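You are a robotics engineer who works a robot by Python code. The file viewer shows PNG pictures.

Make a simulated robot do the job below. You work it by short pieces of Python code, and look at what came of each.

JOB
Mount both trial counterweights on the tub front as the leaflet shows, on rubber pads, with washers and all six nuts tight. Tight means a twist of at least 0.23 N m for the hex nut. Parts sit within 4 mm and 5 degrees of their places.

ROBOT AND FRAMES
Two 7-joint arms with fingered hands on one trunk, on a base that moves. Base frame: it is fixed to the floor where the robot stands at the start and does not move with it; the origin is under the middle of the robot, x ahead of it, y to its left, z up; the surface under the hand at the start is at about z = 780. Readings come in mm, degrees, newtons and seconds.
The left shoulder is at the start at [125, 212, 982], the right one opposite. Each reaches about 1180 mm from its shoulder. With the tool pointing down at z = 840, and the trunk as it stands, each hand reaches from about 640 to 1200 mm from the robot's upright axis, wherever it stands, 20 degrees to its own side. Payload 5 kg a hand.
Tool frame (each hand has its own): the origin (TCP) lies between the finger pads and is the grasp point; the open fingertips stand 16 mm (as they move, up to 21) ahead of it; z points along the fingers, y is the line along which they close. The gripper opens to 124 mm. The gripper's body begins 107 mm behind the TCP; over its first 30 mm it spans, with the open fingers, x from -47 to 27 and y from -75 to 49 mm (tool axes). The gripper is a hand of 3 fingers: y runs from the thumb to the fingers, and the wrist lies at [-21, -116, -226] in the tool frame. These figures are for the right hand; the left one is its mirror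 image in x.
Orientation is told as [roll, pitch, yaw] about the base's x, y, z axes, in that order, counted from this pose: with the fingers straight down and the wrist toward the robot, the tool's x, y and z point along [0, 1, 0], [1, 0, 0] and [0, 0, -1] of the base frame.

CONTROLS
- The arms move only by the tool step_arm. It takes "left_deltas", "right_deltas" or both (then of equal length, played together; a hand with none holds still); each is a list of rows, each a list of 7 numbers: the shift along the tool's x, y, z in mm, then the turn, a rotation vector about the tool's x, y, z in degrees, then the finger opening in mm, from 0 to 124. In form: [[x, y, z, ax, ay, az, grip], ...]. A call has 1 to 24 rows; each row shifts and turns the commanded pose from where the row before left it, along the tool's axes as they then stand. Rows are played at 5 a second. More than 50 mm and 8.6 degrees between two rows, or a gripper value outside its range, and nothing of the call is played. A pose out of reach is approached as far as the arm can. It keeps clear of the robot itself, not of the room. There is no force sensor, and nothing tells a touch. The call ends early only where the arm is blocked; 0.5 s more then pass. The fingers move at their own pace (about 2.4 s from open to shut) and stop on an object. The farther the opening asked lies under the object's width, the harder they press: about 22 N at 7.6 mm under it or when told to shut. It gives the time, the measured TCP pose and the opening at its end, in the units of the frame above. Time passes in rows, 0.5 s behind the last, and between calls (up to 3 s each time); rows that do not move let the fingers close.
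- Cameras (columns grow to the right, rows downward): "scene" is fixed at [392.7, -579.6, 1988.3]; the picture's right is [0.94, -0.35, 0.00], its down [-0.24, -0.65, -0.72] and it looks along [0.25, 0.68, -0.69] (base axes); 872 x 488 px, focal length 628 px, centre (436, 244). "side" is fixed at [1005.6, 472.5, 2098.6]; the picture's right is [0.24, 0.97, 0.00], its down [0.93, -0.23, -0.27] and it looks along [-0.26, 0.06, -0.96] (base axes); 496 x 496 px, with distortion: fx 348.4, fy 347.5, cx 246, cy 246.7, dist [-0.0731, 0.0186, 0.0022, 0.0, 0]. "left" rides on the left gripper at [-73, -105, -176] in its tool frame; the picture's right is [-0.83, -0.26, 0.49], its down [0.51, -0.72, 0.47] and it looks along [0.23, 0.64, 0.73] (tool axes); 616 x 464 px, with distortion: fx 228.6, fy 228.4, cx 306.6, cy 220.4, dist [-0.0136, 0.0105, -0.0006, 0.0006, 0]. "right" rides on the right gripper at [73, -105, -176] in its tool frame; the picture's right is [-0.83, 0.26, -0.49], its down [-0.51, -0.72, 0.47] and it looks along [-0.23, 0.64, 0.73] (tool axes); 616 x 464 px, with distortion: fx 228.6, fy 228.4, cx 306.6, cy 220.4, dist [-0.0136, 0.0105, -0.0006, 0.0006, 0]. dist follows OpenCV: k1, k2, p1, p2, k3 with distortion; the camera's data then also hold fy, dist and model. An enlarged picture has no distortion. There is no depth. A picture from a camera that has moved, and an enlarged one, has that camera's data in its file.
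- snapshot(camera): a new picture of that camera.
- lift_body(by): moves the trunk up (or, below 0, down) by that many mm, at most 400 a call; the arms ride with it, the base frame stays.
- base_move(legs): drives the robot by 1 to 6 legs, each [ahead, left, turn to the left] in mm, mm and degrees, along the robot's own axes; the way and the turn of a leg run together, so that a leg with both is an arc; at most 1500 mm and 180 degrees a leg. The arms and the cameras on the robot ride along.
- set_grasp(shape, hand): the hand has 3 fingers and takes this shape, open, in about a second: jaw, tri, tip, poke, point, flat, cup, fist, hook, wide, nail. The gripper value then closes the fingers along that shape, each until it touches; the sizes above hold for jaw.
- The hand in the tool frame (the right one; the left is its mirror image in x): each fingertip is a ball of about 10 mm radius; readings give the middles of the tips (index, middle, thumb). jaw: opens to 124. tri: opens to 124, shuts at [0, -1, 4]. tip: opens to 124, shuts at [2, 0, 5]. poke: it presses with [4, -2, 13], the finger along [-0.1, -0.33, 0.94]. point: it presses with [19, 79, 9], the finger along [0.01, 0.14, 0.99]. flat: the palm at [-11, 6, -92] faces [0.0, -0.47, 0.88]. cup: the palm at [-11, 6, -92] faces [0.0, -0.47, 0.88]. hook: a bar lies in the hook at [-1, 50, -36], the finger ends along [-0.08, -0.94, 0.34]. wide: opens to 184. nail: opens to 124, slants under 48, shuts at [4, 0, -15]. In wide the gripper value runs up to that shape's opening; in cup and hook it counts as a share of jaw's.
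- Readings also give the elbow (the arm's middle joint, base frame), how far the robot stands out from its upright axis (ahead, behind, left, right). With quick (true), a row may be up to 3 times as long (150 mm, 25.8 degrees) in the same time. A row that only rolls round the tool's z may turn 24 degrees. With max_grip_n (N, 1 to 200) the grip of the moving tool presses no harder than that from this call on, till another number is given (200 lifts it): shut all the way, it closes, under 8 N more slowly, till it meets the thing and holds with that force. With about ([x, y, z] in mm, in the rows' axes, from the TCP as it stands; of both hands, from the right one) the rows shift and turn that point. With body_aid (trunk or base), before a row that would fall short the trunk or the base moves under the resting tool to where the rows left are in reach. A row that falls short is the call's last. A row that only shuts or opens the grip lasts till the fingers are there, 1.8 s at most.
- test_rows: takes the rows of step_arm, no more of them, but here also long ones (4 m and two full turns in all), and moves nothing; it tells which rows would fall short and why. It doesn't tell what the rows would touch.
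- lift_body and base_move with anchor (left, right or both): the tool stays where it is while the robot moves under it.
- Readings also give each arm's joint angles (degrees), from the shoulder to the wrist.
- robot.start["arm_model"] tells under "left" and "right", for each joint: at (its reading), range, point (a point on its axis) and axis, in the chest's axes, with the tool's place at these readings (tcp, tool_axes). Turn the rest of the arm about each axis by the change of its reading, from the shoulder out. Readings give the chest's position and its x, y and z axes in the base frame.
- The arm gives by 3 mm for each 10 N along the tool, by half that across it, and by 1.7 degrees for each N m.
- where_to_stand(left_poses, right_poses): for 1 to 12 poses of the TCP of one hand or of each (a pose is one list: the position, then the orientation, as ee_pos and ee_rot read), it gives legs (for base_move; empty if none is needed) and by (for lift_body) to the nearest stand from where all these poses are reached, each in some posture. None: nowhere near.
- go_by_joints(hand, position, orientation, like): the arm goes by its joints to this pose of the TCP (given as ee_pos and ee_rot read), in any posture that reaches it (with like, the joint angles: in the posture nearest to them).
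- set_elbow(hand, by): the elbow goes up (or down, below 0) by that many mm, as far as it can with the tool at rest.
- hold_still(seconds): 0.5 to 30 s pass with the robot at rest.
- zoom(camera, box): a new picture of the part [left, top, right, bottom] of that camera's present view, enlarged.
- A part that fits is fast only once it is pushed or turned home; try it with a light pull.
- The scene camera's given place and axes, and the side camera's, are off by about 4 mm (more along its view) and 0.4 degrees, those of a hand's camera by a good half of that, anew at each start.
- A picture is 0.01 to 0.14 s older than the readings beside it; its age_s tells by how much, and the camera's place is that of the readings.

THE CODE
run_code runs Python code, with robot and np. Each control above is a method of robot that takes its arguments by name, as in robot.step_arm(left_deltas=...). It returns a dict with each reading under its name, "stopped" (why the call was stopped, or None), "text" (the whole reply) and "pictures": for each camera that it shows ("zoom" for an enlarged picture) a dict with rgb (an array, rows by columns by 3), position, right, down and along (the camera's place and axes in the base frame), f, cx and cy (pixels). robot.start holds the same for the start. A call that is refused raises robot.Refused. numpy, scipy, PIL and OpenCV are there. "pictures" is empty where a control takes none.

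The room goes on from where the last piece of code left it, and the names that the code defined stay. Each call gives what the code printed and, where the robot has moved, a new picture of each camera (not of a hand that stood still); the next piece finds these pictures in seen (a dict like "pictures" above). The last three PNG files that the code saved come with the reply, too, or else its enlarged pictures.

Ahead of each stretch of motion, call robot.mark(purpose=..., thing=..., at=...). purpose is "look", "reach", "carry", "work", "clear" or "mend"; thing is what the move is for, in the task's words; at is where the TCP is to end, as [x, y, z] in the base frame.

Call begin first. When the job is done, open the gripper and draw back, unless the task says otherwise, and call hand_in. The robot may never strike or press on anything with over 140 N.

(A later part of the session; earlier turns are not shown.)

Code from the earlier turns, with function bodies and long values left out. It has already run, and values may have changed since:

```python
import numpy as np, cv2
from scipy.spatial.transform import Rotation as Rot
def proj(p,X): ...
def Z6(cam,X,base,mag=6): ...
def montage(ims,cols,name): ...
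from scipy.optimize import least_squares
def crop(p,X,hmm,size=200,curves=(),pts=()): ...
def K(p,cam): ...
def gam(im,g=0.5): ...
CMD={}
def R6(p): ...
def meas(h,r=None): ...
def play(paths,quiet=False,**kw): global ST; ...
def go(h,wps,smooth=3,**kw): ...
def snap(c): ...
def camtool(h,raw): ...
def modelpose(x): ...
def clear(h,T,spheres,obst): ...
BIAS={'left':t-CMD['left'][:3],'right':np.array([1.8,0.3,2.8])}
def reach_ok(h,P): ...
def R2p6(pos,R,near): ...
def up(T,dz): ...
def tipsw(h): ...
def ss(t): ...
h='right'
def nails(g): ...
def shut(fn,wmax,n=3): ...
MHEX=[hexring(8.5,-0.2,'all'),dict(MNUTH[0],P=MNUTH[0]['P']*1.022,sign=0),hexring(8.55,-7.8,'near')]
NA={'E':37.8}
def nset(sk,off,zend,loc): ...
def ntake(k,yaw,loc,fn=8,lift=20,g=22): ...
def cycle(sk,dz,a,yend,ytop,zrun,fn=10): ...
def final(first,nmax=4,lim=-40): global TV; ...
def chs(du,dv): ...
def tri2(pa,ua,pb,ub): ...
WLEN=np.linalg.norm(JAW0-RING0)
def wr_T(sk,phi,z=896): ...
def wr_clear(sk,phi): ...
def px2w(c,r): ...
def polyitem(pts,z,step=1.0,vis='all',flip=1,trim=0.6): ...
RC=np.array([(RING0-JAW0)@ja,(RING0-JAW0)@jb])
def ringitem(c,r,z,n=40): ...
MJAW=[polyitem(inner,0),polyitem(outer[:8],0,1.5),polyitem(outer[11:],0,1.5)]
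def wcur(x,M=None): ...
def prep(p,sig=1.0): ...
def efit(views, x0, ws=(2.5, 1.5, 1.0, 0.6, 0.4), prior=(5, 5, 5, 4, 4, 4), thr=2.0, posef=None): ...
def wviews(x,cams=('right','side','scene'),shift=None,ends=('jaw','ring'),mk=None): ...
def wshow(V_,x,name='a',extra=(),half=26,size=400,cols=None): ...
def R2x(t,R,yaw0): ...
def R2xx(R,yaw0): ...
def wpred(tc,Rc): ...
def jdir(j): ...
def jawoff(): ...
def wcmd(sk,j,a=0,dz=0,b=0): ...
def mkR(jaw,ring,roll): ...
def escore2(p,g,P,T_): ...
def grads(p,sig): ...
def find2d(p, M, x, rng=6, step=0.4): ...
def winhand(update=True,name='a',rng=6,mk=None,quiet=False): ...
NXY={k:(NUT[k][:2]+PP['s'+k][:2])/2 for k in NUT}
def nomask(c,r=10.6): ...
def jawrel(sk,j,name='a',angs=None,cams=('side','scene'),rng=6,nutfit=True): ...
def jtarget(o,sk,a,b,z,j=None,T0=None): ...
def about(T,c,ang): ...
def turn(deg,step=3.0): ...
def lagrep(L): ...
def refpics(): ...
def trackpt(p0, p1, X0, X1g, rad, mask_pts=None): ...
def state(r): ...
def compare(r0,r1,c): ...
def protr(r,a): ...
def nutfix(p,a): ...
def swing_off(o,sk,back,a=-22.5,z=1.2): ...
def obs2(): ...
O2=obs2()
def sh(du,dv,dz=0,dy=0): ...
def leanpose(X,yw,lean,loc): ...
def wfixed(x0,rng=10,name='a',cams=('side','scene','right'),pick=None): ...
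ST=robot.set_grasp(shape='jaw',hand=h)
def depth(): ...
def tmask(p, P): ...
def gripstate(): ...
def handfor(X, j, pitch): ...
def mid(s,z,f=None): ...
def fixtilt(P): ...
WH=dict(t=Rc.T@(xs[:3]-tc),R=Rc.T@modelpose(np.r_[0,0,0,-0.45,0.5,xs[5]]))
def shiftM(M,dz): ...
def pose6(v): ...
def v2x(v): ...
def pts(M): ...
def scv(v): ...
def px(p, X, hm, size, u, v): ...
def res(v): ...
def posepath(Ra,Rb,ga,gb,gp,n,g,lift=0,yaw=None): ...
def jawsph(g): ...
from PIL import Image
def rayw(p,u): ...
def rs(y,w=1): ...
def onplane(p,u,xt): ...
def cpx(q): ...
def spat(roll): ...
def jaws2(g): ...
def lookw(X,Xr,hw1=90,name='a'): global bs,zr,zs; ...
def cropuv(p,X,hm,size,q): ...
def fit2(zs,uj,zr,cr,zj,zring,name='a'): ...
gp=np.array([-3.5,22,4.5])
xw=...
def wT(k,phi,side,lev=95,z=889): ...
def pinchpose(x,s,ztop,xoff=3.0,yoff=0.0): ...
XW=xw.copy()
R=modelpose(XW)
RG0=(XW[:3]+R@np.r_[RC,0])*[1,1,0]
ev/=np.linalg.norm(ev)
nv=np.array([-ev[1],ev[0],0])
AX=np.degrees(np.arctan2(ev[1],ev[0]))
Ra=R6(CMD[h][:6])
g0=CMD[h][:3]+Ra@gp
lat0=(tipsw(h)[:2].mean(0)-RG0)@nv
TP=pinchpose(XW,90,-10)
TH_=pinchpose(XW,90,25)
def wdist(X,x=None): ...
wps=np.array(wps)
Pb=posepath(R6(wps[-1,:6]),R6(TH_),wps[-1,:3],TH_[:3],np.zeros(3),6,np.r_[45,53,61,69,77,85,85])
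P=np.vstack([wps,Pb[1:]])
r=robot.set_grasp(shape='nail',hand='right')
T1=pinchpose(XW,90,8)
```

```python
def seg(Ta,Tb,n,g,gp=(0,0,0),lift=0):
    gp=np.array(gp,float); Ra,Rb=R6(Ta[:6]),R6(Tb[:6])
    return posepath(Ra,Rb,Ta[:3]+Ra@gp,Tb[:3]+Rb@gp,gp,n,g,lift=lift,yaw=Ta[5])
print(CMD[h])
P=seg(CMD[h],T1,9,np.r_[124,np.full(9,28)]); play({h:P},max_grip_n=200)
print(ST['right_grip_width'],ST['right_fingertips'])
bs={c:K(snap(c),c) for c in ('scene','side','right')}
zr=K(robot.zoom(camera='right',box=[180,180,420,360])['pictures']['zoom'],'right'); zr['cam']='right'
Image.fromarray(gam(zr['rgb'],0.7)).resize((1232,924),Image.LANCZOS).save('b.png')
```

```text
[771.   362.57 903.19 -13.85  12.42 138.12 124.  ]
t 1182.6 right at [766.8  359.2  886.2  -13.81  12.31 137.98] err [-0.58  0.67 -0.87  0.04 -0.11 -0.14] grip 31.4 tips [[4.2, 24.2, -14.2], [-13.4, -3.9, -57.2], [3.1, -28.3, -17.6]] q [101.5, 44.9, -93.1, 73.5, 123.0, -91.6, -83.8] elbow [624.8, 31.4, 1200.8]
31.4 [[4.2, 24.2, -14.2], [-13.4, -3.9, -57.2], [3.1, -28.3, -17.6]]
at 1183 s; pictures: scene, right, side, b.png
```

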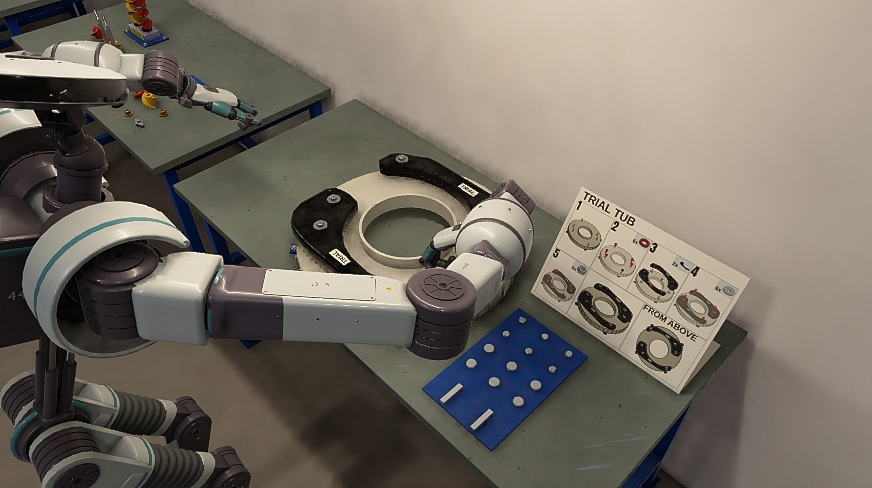

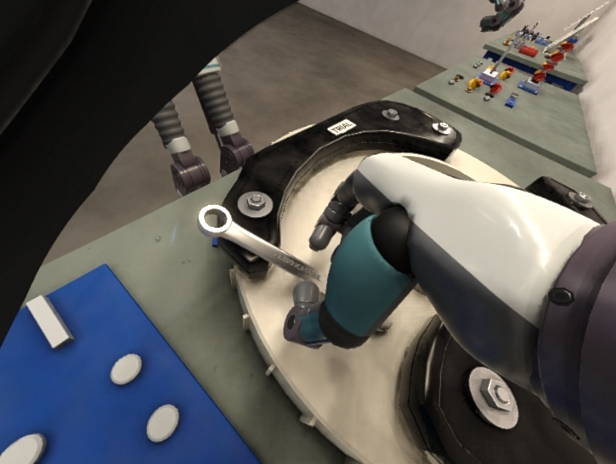

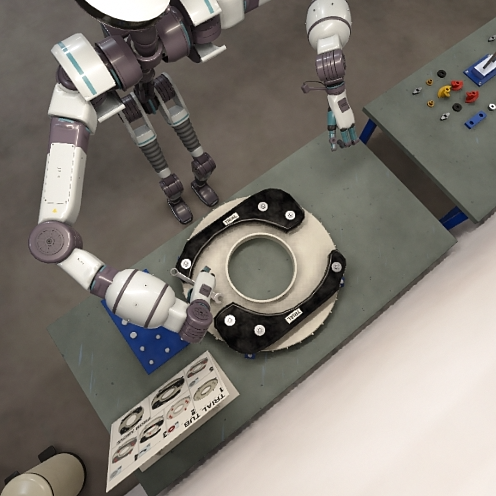

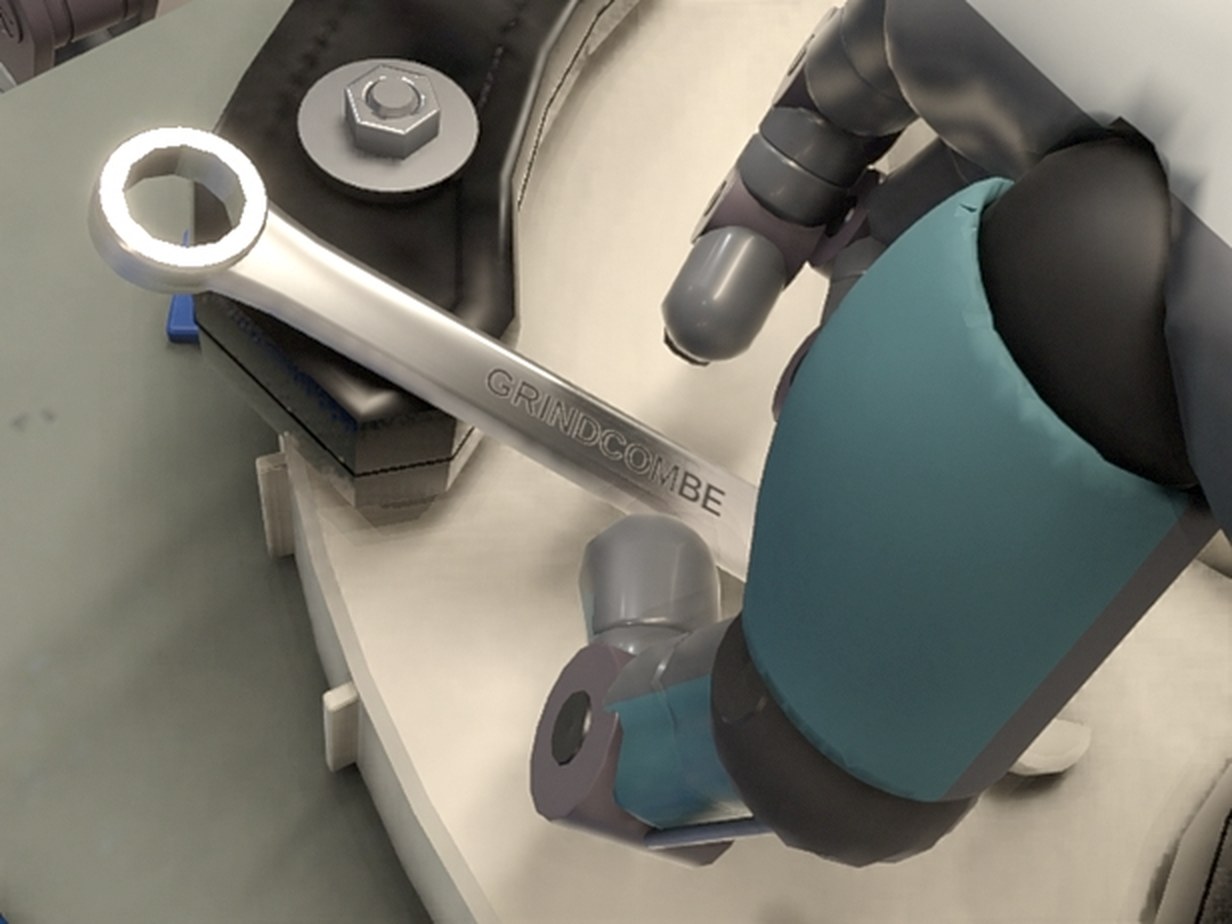

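```python
m=meas(h); Rm=R6(m)
r=robot.snapshot(camera='right'); print(r.get('right_fingertips'),r.get('right_grip_width'))
tc,Rc=camtool(h,r['pictures']['right']); m=R2p6(tc,Rc,138); Rm=Rc
zf=K(robot.zoom(camera='right',box=[270,215,370,290])['pictures']['zoom'],'right')
Image.fromarray(gam(zf['rgb'],0.7)).resize((1232,924),Image.LANCZOS).save('a.png')
zr=K(robot.zoom(camera='right',box=[280,230,460,365])['pictures']['zoom'],'right'); zr['cam']='right'
def xin(lev,ztop=-9):
    e=np.array([1.,0,0]); Rh=np.c_[e,[0,-1,0],[0,0,-1]]  # wrench (axis frame) in tool
    a=np.arctan2(RC[1],RC[0]); Rw=Rh@Rot.from_rotvec([0,0,-a]).as_matrix()
    return Rw,np.array([3.5-lev,0,ztop])
import cv2
im=np.ascontiguousarray(np.array(Image.fromarray(gam(zr['rgb'],0.7)).resize((1232,924),Image.LANCZOS)))
for lev,col in ((92,(255,0,0)),(105,(0,255,0)),(118,(0,0,255))):
    Rw,t=xin(lev)
    for mm in MJAW:
        u=proj(zr,(mm['P']@Rw.T+t)@Rc.T+tc)*2; cv2.polylines(im,[u.round().astype(np.int32)],False,col,1,cv2.LINE_AA)
Image.fromarray(im).save('b.png')
bs={c:K(snap(c),c) for c in ('scene','side')}
Xf=tc+Rc@[3,0,-12]
montage([gam(crop(K(Z6(c,Xf,bs[c],6),c),Xf,55,650,[])[0],0.6) for c in ('scene','side')],2,'c')
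```

```text
None None
at 1183 s; pictures: a.png, b.png, c.png
```

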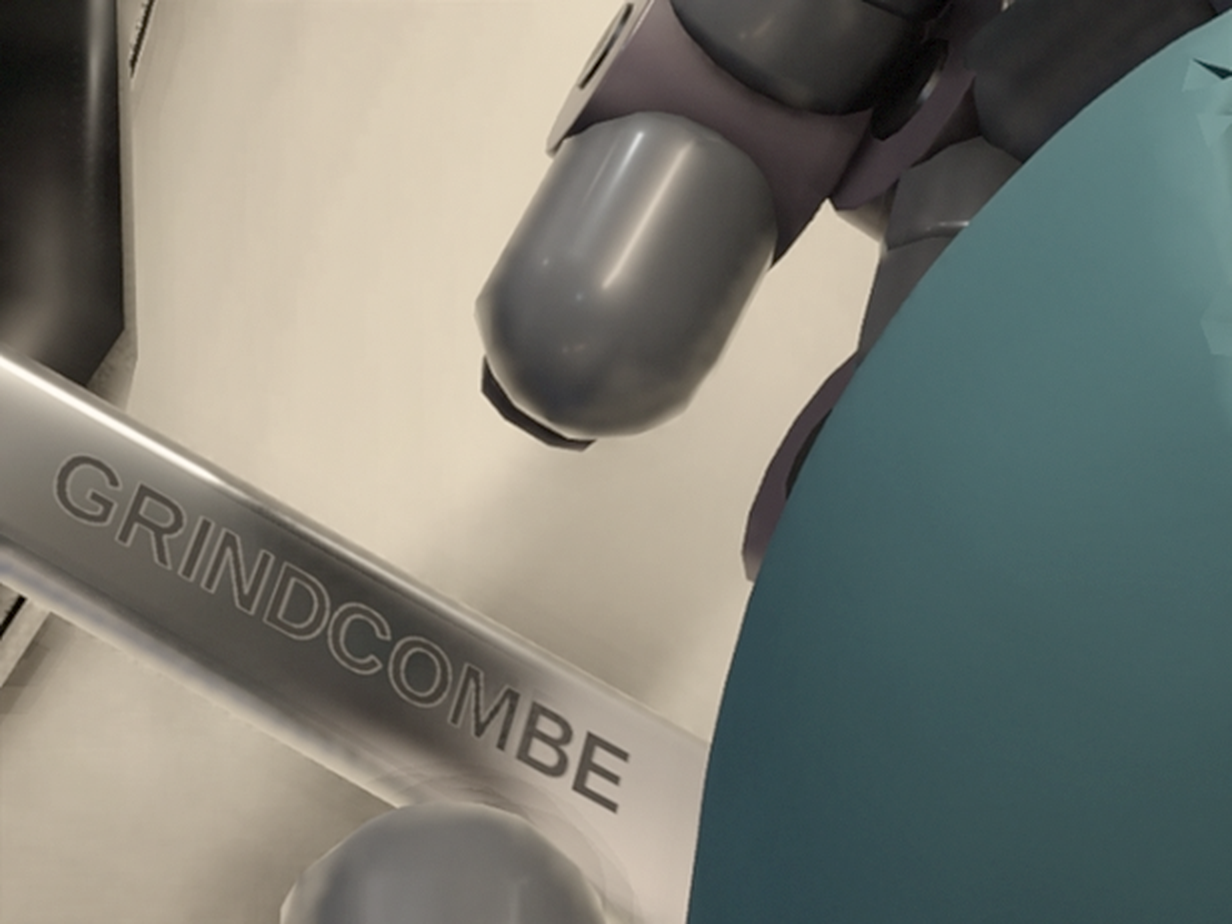

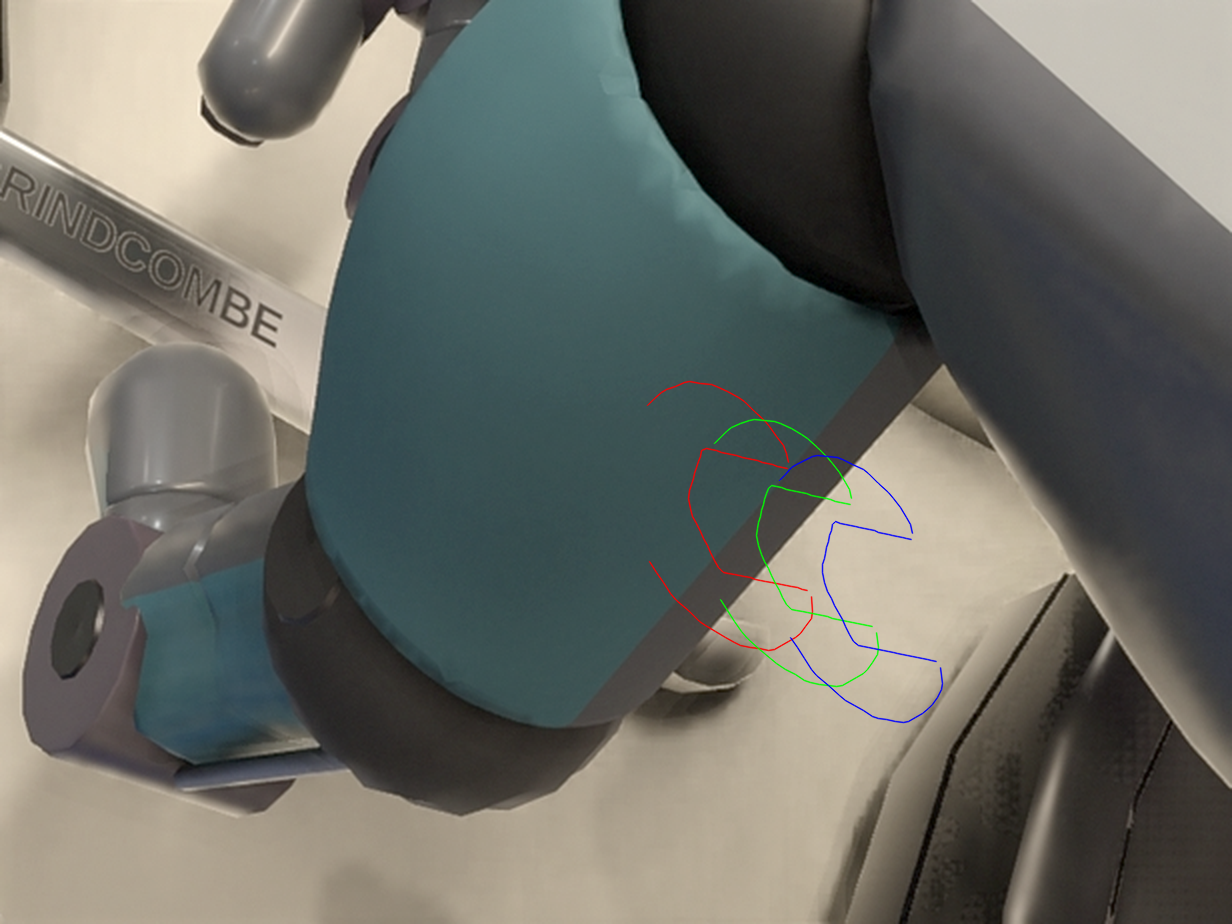

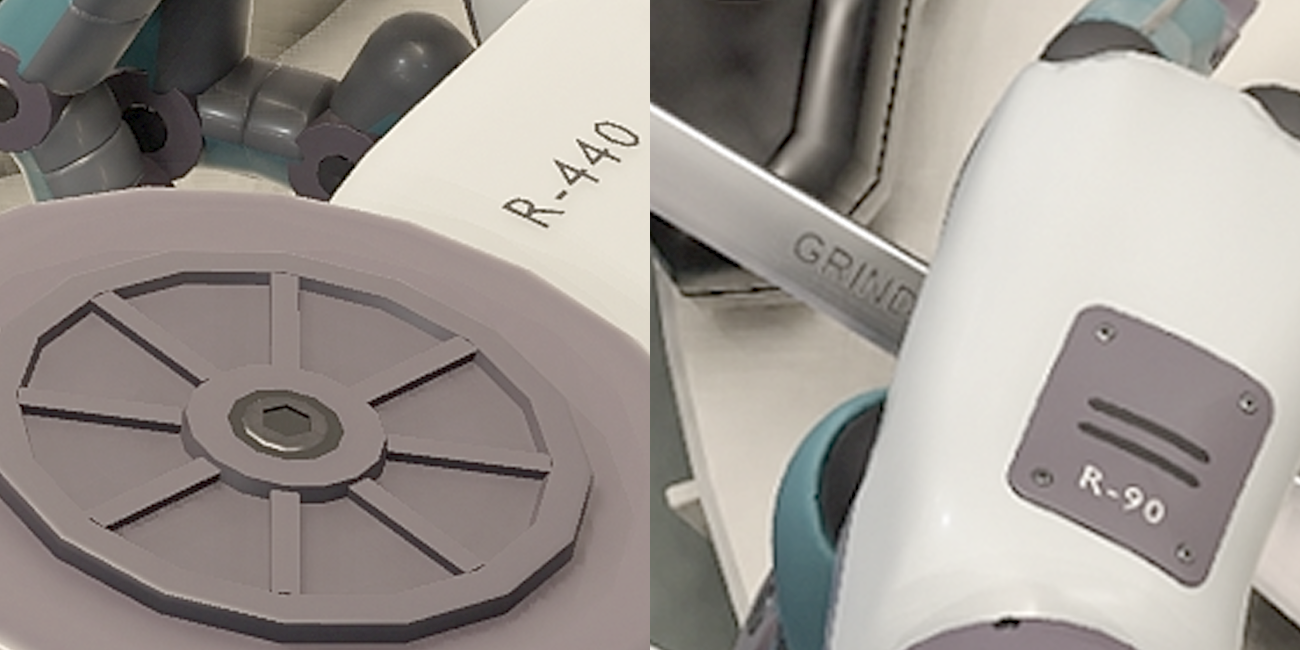

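```python
for nm,q,xt in (('nail mid',(530,424),4.2),('nail mid',(530,424),5.2),('ball',(596,320),4.2)):
    print(nm,onplane(zf,np.array(q)/2,xt).round(1))
# both corners at equal y,z
def rs(v): return np.r_[(proj(zf,tc+Rc@[v[0]+v[3]/2,v[1],v[2]])[0]-np.array([483,392])/2),(proj(zf,tc+Rc@[v[0]-v[3]/2,v[1],v[2]])[0]-np.array([583,449])/2),(v[0]-4.2)*10]
print(least_squares(rs,[4.2,18,-5,13]).x.round(1))
print(Rc.T@(proj(zf,tc)[0][0]*0+zf['position']-tc))
x,tc,Rc=wfixed(XW,rng=4,name='a',cams=('side','right'))
print((x-XW).round(2))
R=modelpose(x)
for s in (0,85,WLEN): print(s,(Rc.T@(x[:3]+R@np.r_[RC*(1-s/WLEN),-0.4]-tc)).round(2))
R=modelpose(XW)
for s in (0,85,WLEN): print(s,(Rc.T@(XW[:3]+R@np.r_[RC*(1-s/WLEN),-0.4]-tc)).round(2))
```

```text
nail mid [ 4.2 14.6 -7.4]
nail mid [ 5.2 12.9 -9.9]
ball [  4.2  21.3 -14.1]
[ 4.2 14.7 -7.9  9.2]
[  72.71 -104.43 -174.47]
   side jaw 0.9 [-1.4 -0.4  0.2]
   side ring 0.98 [-0.8 -0.5  0.3]
   right jaw 0.21 [ 2.1 -1.6 -1.1]
   right ring 1.0 [-1.1  1.1  0.9]
wrench [825.23 424.29 848.4  -14.21  13.41  62.02] ring [706.77 293.06 914.3 ] fit 0.85 in tool jaw [-95.7   0.    9.2] ring [92.9  0.1  3. ]
[-0.45 -0.22 -1.46 -1.    0.27 -0.12]
0 [92.95  0.1   6.39]
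85 [7.96 0.08 7.84]
188.64278411855568 [-95.67   0.05   9.61]
0 [93.   -0.7   7.92]
85 [ 8.   -0.44  7.99]
188.64278411855568 [-95.65  -0.13   8.08]
at 1183 s; pictures: a.png
```

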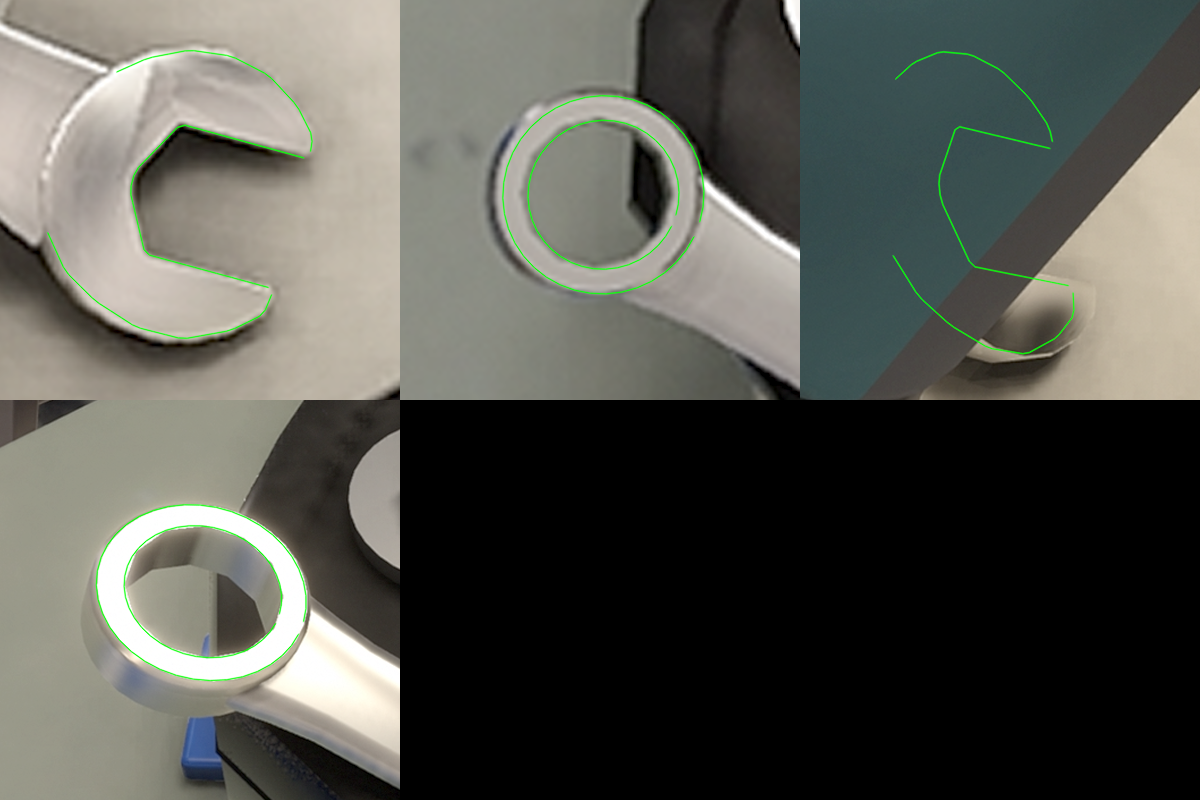

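```python
def toolshift(T,d): Q=T[:6].copy(); Q[:3]+=R6(T[:6])@np.array(d,float); return Q
TP=toolshift(CMD[h],[4.0,0.3,16.6])
robot.mark(purpose='reach',thing='wrench',at=[float(v) for v in TP[:3].round(0)])
play({h:seg(CMD[h],TP,5,28)})
x,tc,Rc=wfixed(XW,rng=3,name='a',cams=('side','right'))
R=modelpose(x); R2_=modelpose(XW)
for s in (0,85,WLEN): print(s,(Rc.T@(x[:3]+R@np.r_[RC*(1-s/WLEN),-0.4]-tc)).round(2),(Rc.T@(XW[:3]+R2_@np.r_[RC*(1-s/WLEN),-0.4]-tc)).round(2))
zf=K(robot.zoom(camera='right',box=[270,225,370,300])['pictures']['zoom'],'right')
Image.fromarray(gam(zf['rgb'],0.7)).resize((1232,924),Image.LANCZOS).save('b.png')
```

```text
t 1184.1 right at [759.8  350.4  873.1  -13.81  12.31 137.98] err [-1.29 -1.57  0.48  0.04 -0.11 -0.14] grip 28.9 tips [[4.0, 23.7, -14.7], [-12.6, -4.1, -56.5], [2.7, -25.7, -16.2]] q [100.8, 45.6, -94.3, 74.3, 123.1, -90.1, -84.6] elbow [620.2, 27.0, 1197.0]
   side jaw 0.87 [-0.8 -0.7  0.1]
   side ring 0.98 [-0.8 -0.5  0.3]
   right jaw 0.37 [ 0.  -1.2 -0.9]
   right ring 1.0 [ 0.  0. -0.]
wrench [825.47 424.33 850.35 -12.57  12.92  61.84] ring [705.72 291.97 911.46] fit 0.91 in tool jaw [-100.5   -0.1  -11.2] ring [ 88.1   0.4 -12.1]
0 [88.08  0.49 -8.72] [ 87.68  -0.41 -10.36]
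85 [ 3.08  0.25 -9.65] [  2.68  -0.26 -10.38]
188.64278411855568 [-100.55   -0.05  -10.79] [-100.96   -0.07  -10.41]
at 1184 s; pictures: scene, right, side, a.png, b.png
```

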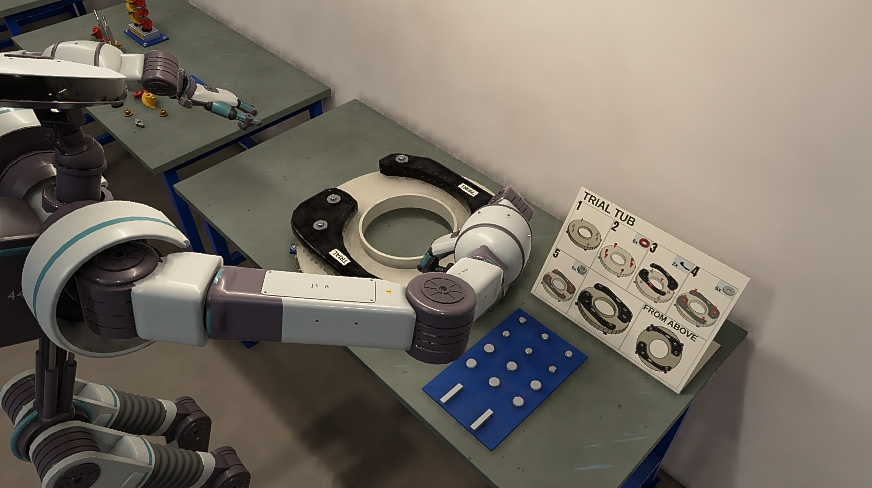

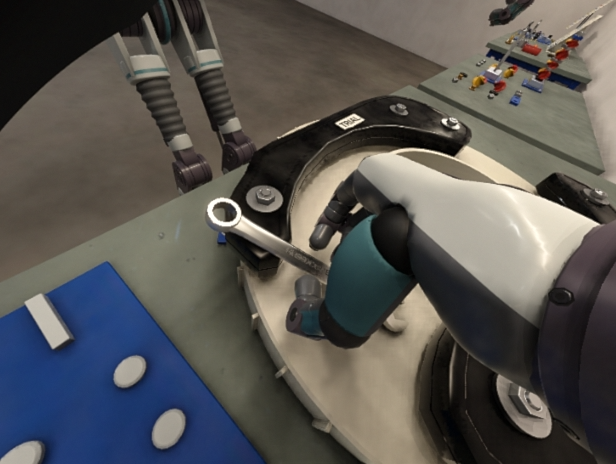

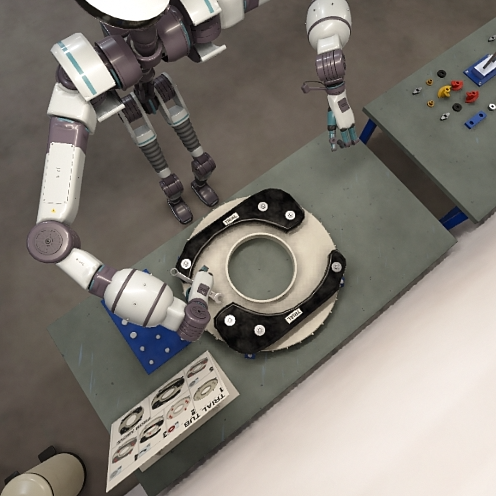

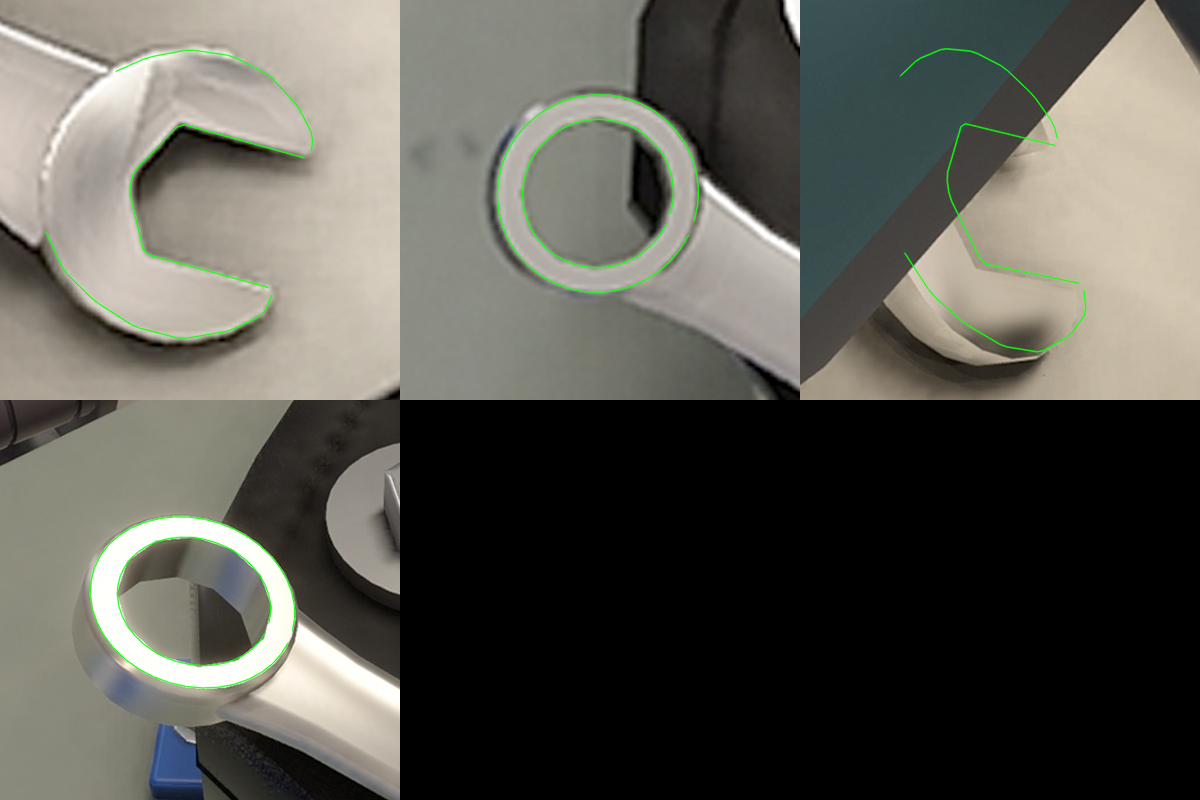

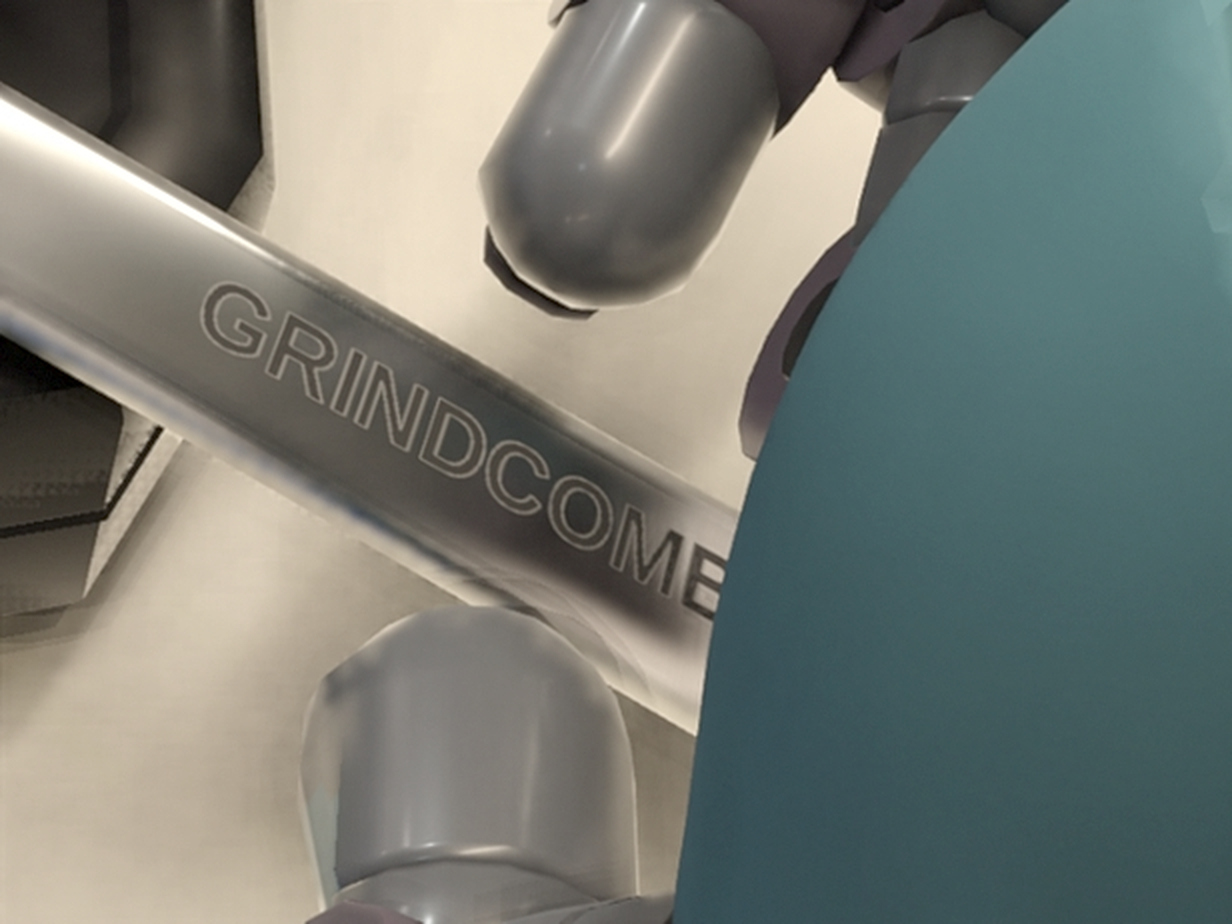

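```python
w=shut(8,20)
w=shut(12,20,1)
x,tc,Rc=wfixed(x,rng=3,name='a',cams=('side','right'))
R=modelpose(x)
for s in (0,85,WLEN): print(s,(Rc.T@(x[:3]+R@np.r_[RC*(1-s/WLEN),-0.4]-tc)).round(2))
print('roll',np.degrees(np.arcsin((Rc.T@R[:,2])[1])).round(1))
zf=K(robot.zoom(camera='right',box=[270,225,370,300])['pictures']['zoom'],'right')
Image.fromarray(gam(zf['rgb'],0.7)).resize((1232,924),Image.LANCZOS).save('b.png')
```

```text
width 8.0 [[6.0, 12.8, -14.4], [-12.9, -3.6, -63.2], [3.1, -18.6, -16.1]]
width 8.5 [[6.0, 12.8, -14.4], [-13.6, -3.4, -65.2], [3.1, -18.6, -16.1]]
   side jaw 0.89 [-1.1  0.2  0.1]
   side ring 0.91 [ 2.8 -1.8 -0.4]
   right jaw 0.35 [ 0.5 -0.4 -0.3]
   right ring 1.0 [ 1.9 -2.4 -1.9]
wrench [825.44 425.13 850.56 -11.17  14.36  62.99] ring [709.27 289.42 911.23] fit 0.89 in tool jaw [-101.     0.6  -11.5] ring [ 87.6  -4.  -11.9]
0 [87.53 -3.77 -8.46]
85 [ 2.56 -1.8  -9.64]
188.64278411855568 [-101.04    0.6   -11.07]
roll -3.2
at 1186 s; pictures: scene, right, side, a.png, b.png
```

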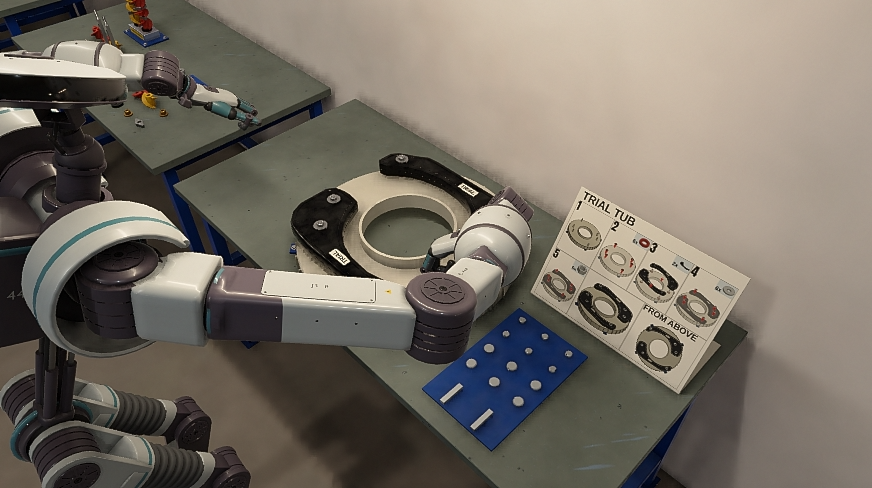

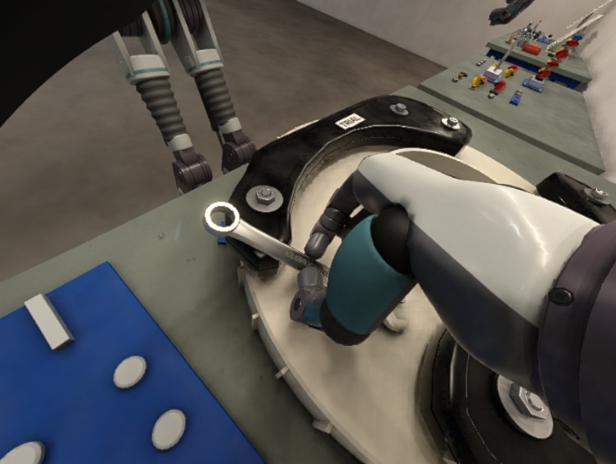

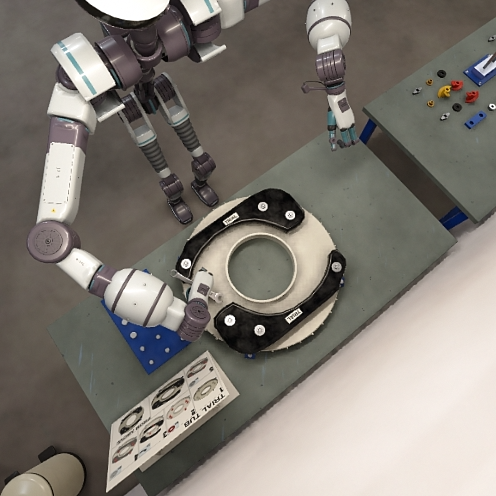

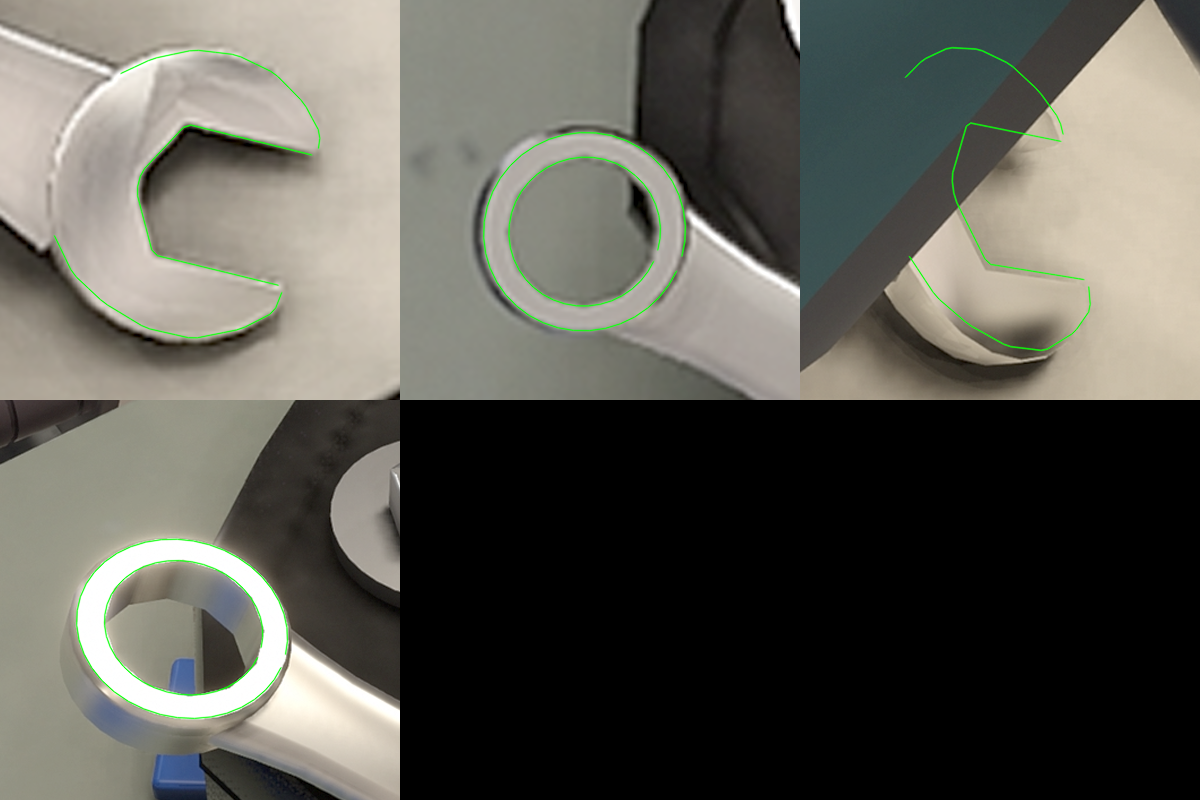

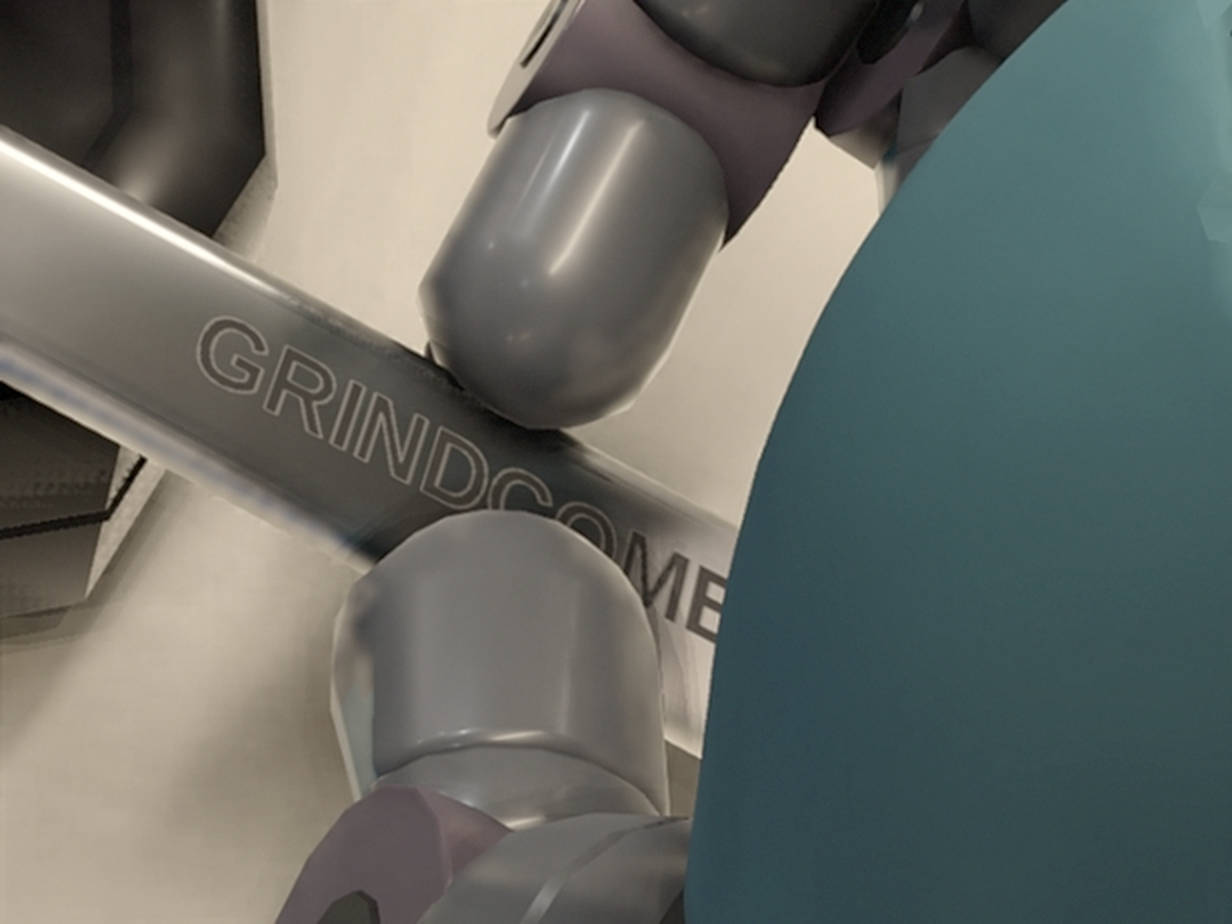

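```python
def setWH(x,tc,Rc): WH.update(t=Rc.T@(x[:3]-tc),R=Rc.T@modelpose(x))
def showWH():
    t,R=WH['t'],WH['R']; e=R@np.r_[RC,0]/WLEN; s=(4.5-t[0])/e[0]; g=t+e*s-0.4*R[:,2]
    print('   lever %.1f top at pinch y %.2f z %.2f | droop(jaw down) %.1f swivel %.1f roll %.1f'%(s,g[1],g[2],np.degrees(np.arcsin(-e[2])),np.degrees(np.arcsin(-e[1])),np.degrees(np.arcsin(R[1,2]))))
setWH(x,tc,Rc); showWH()
T1=up(CMD[h][:6],12); robot.mark(purpose='carry',thing='wrench',at=[float(v) for v in T1[:3].round(0)])
play({h:seg(CMD[h],T1,4,0)})
tc,Rc=camtool(h,snap(h)); x,tc,Rc=wfixed(wpred(tc,Rc),rng=8,name='a',cams=('side','right')); setWH(x,tc,Rc); showWH()
```

```text
lever 105.6 top at pinch y -1.85 z -9.61 | droop(jaw down) -0.8 swivel 1.3 roll -3.2
t 1187.5 right at [760.3  351.1  885.1  -13.74  12.24 137.98] err [-0.79 -0.87  0.48  0.11 -0.18 -0.14] grip 7.2 tips [[6.0, 12.8, -14.4], [-13.6, -3.4, -65.2], [3.1, -18.6, -16.1]] q [101.4, 46.0, -93.7, 75.0, 123.2, -90.8, -83.7] elbow [617.3, 25.1, 1202.2]
   side jaw 0.88 [-1.1  0.2  0.1]
   side ring 0.97 [-1.1 -0.1  0.3]
   right jaw 0.43 [ 1.  -0.4 -0.3]
   right ring 1.0 [ 0.4 -0.1 -0.3]
wrench [826.27 425.54 863.85  -9.17  14.88  62.4 ] ring [708.47 289.7  921.  ] fit 0.87 in tool jaw [-100.9    0.6  -11.9] ring [87.7 -2.8 -8.8]
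   lever 105.5 top at pinch y -1.11 z -8.09 | droop(jaw down) -1.8 swivel 1.0 roll -5.1
at 1187 s; pictures: scene, right, side, a.png
```

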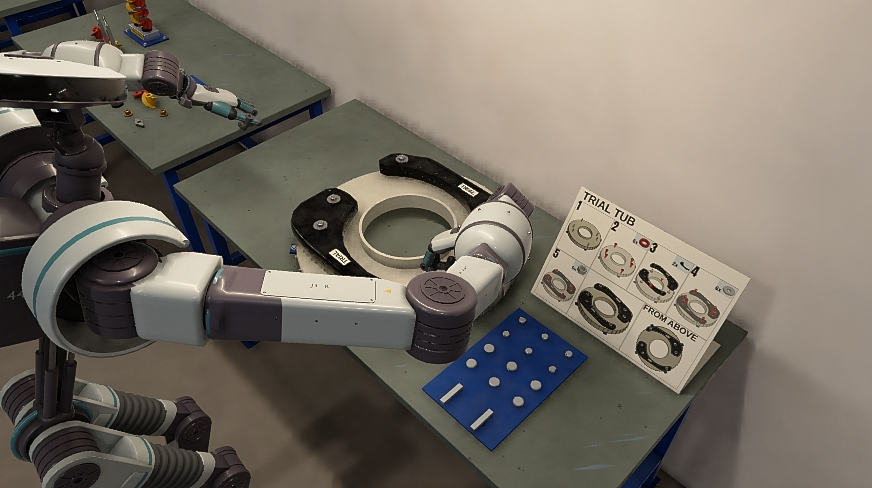

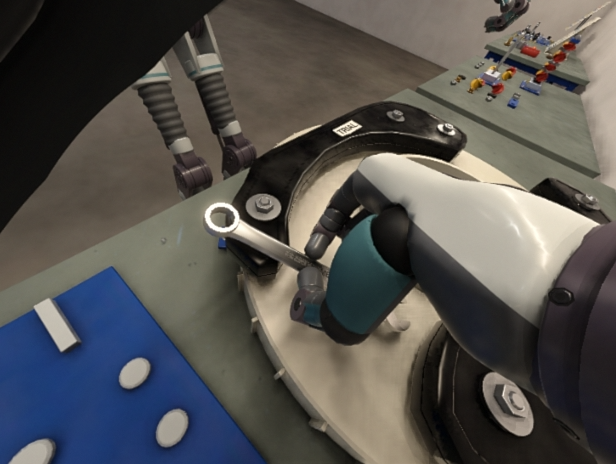

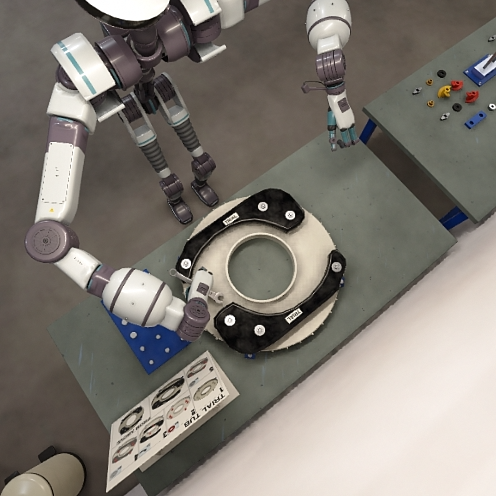

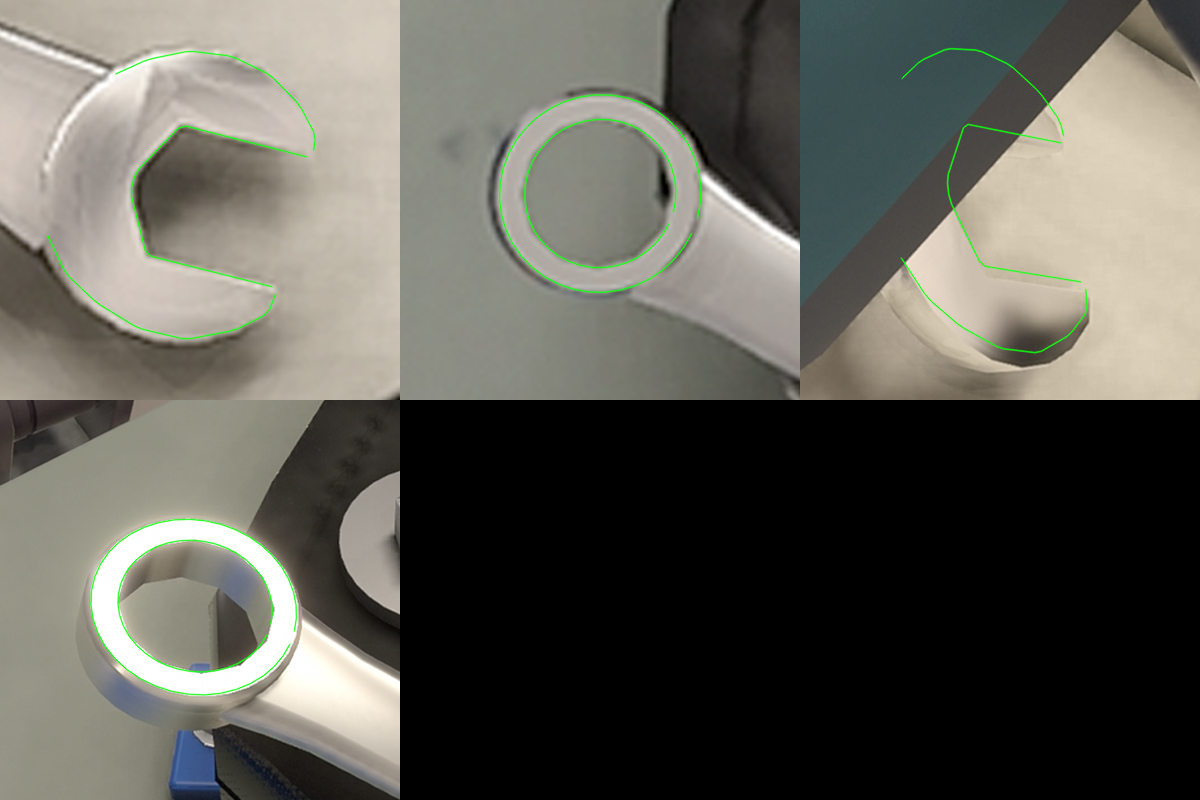

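```python
print([ (m['P'].shape,m['P'][0].round(1),m['P'][-1].round(1)) for m in MJAW]); print([ (m['P'].shape,m['P'][0].round(1)) for m in MHEX]); print(NXY,NA)
raw=snap(h); tc,Rc=camtool(h,raw); x0=wpred(tc,Rc)
zj=K(Z6(h,x0[:3],K(raw,h),6),h)
Image.fromarray(gam(zj['rgb'],1.0)).resize((1232,928),Image.LANCZOS).save('a.png'); print(zj['rgb'].shape)
```

```text
[((52, 3), array([12.2,  8.6,  0. ]), array([12.2, -8.6,  0. ])), ((20, 3), array([12.8,  9.7,  0. ]), array([-15. ,  12.9,   0. ])), ((24, 3), array([-18.1,  -9.3,   0. ]), array([12.8, -9.4,  0. ]))]
[((54, 3), array([ 8.5, -4.1, -0.2])), ((48, 3), array([5.4, 0. , 0. ])), ((54, 3), array([ 8.6, -4.1, -7.8]))]
{'A': array([534.84, 659.28]), 'B': array([592.28, 749.59]), 'C': array([822.3 , 855.37]), 'D': array([969.39, 531.53]), 'E': array([911.82, 441.2 ]), 'F': array([682.2 , 335.69])} {'E': 38.2, 'F': 25.4, 'A': 23.9, 'B': 53.0, 'D': 0.1, 'C': 17.8}
(462, 616, 3)
at 1187 s; pictures: a.png
```

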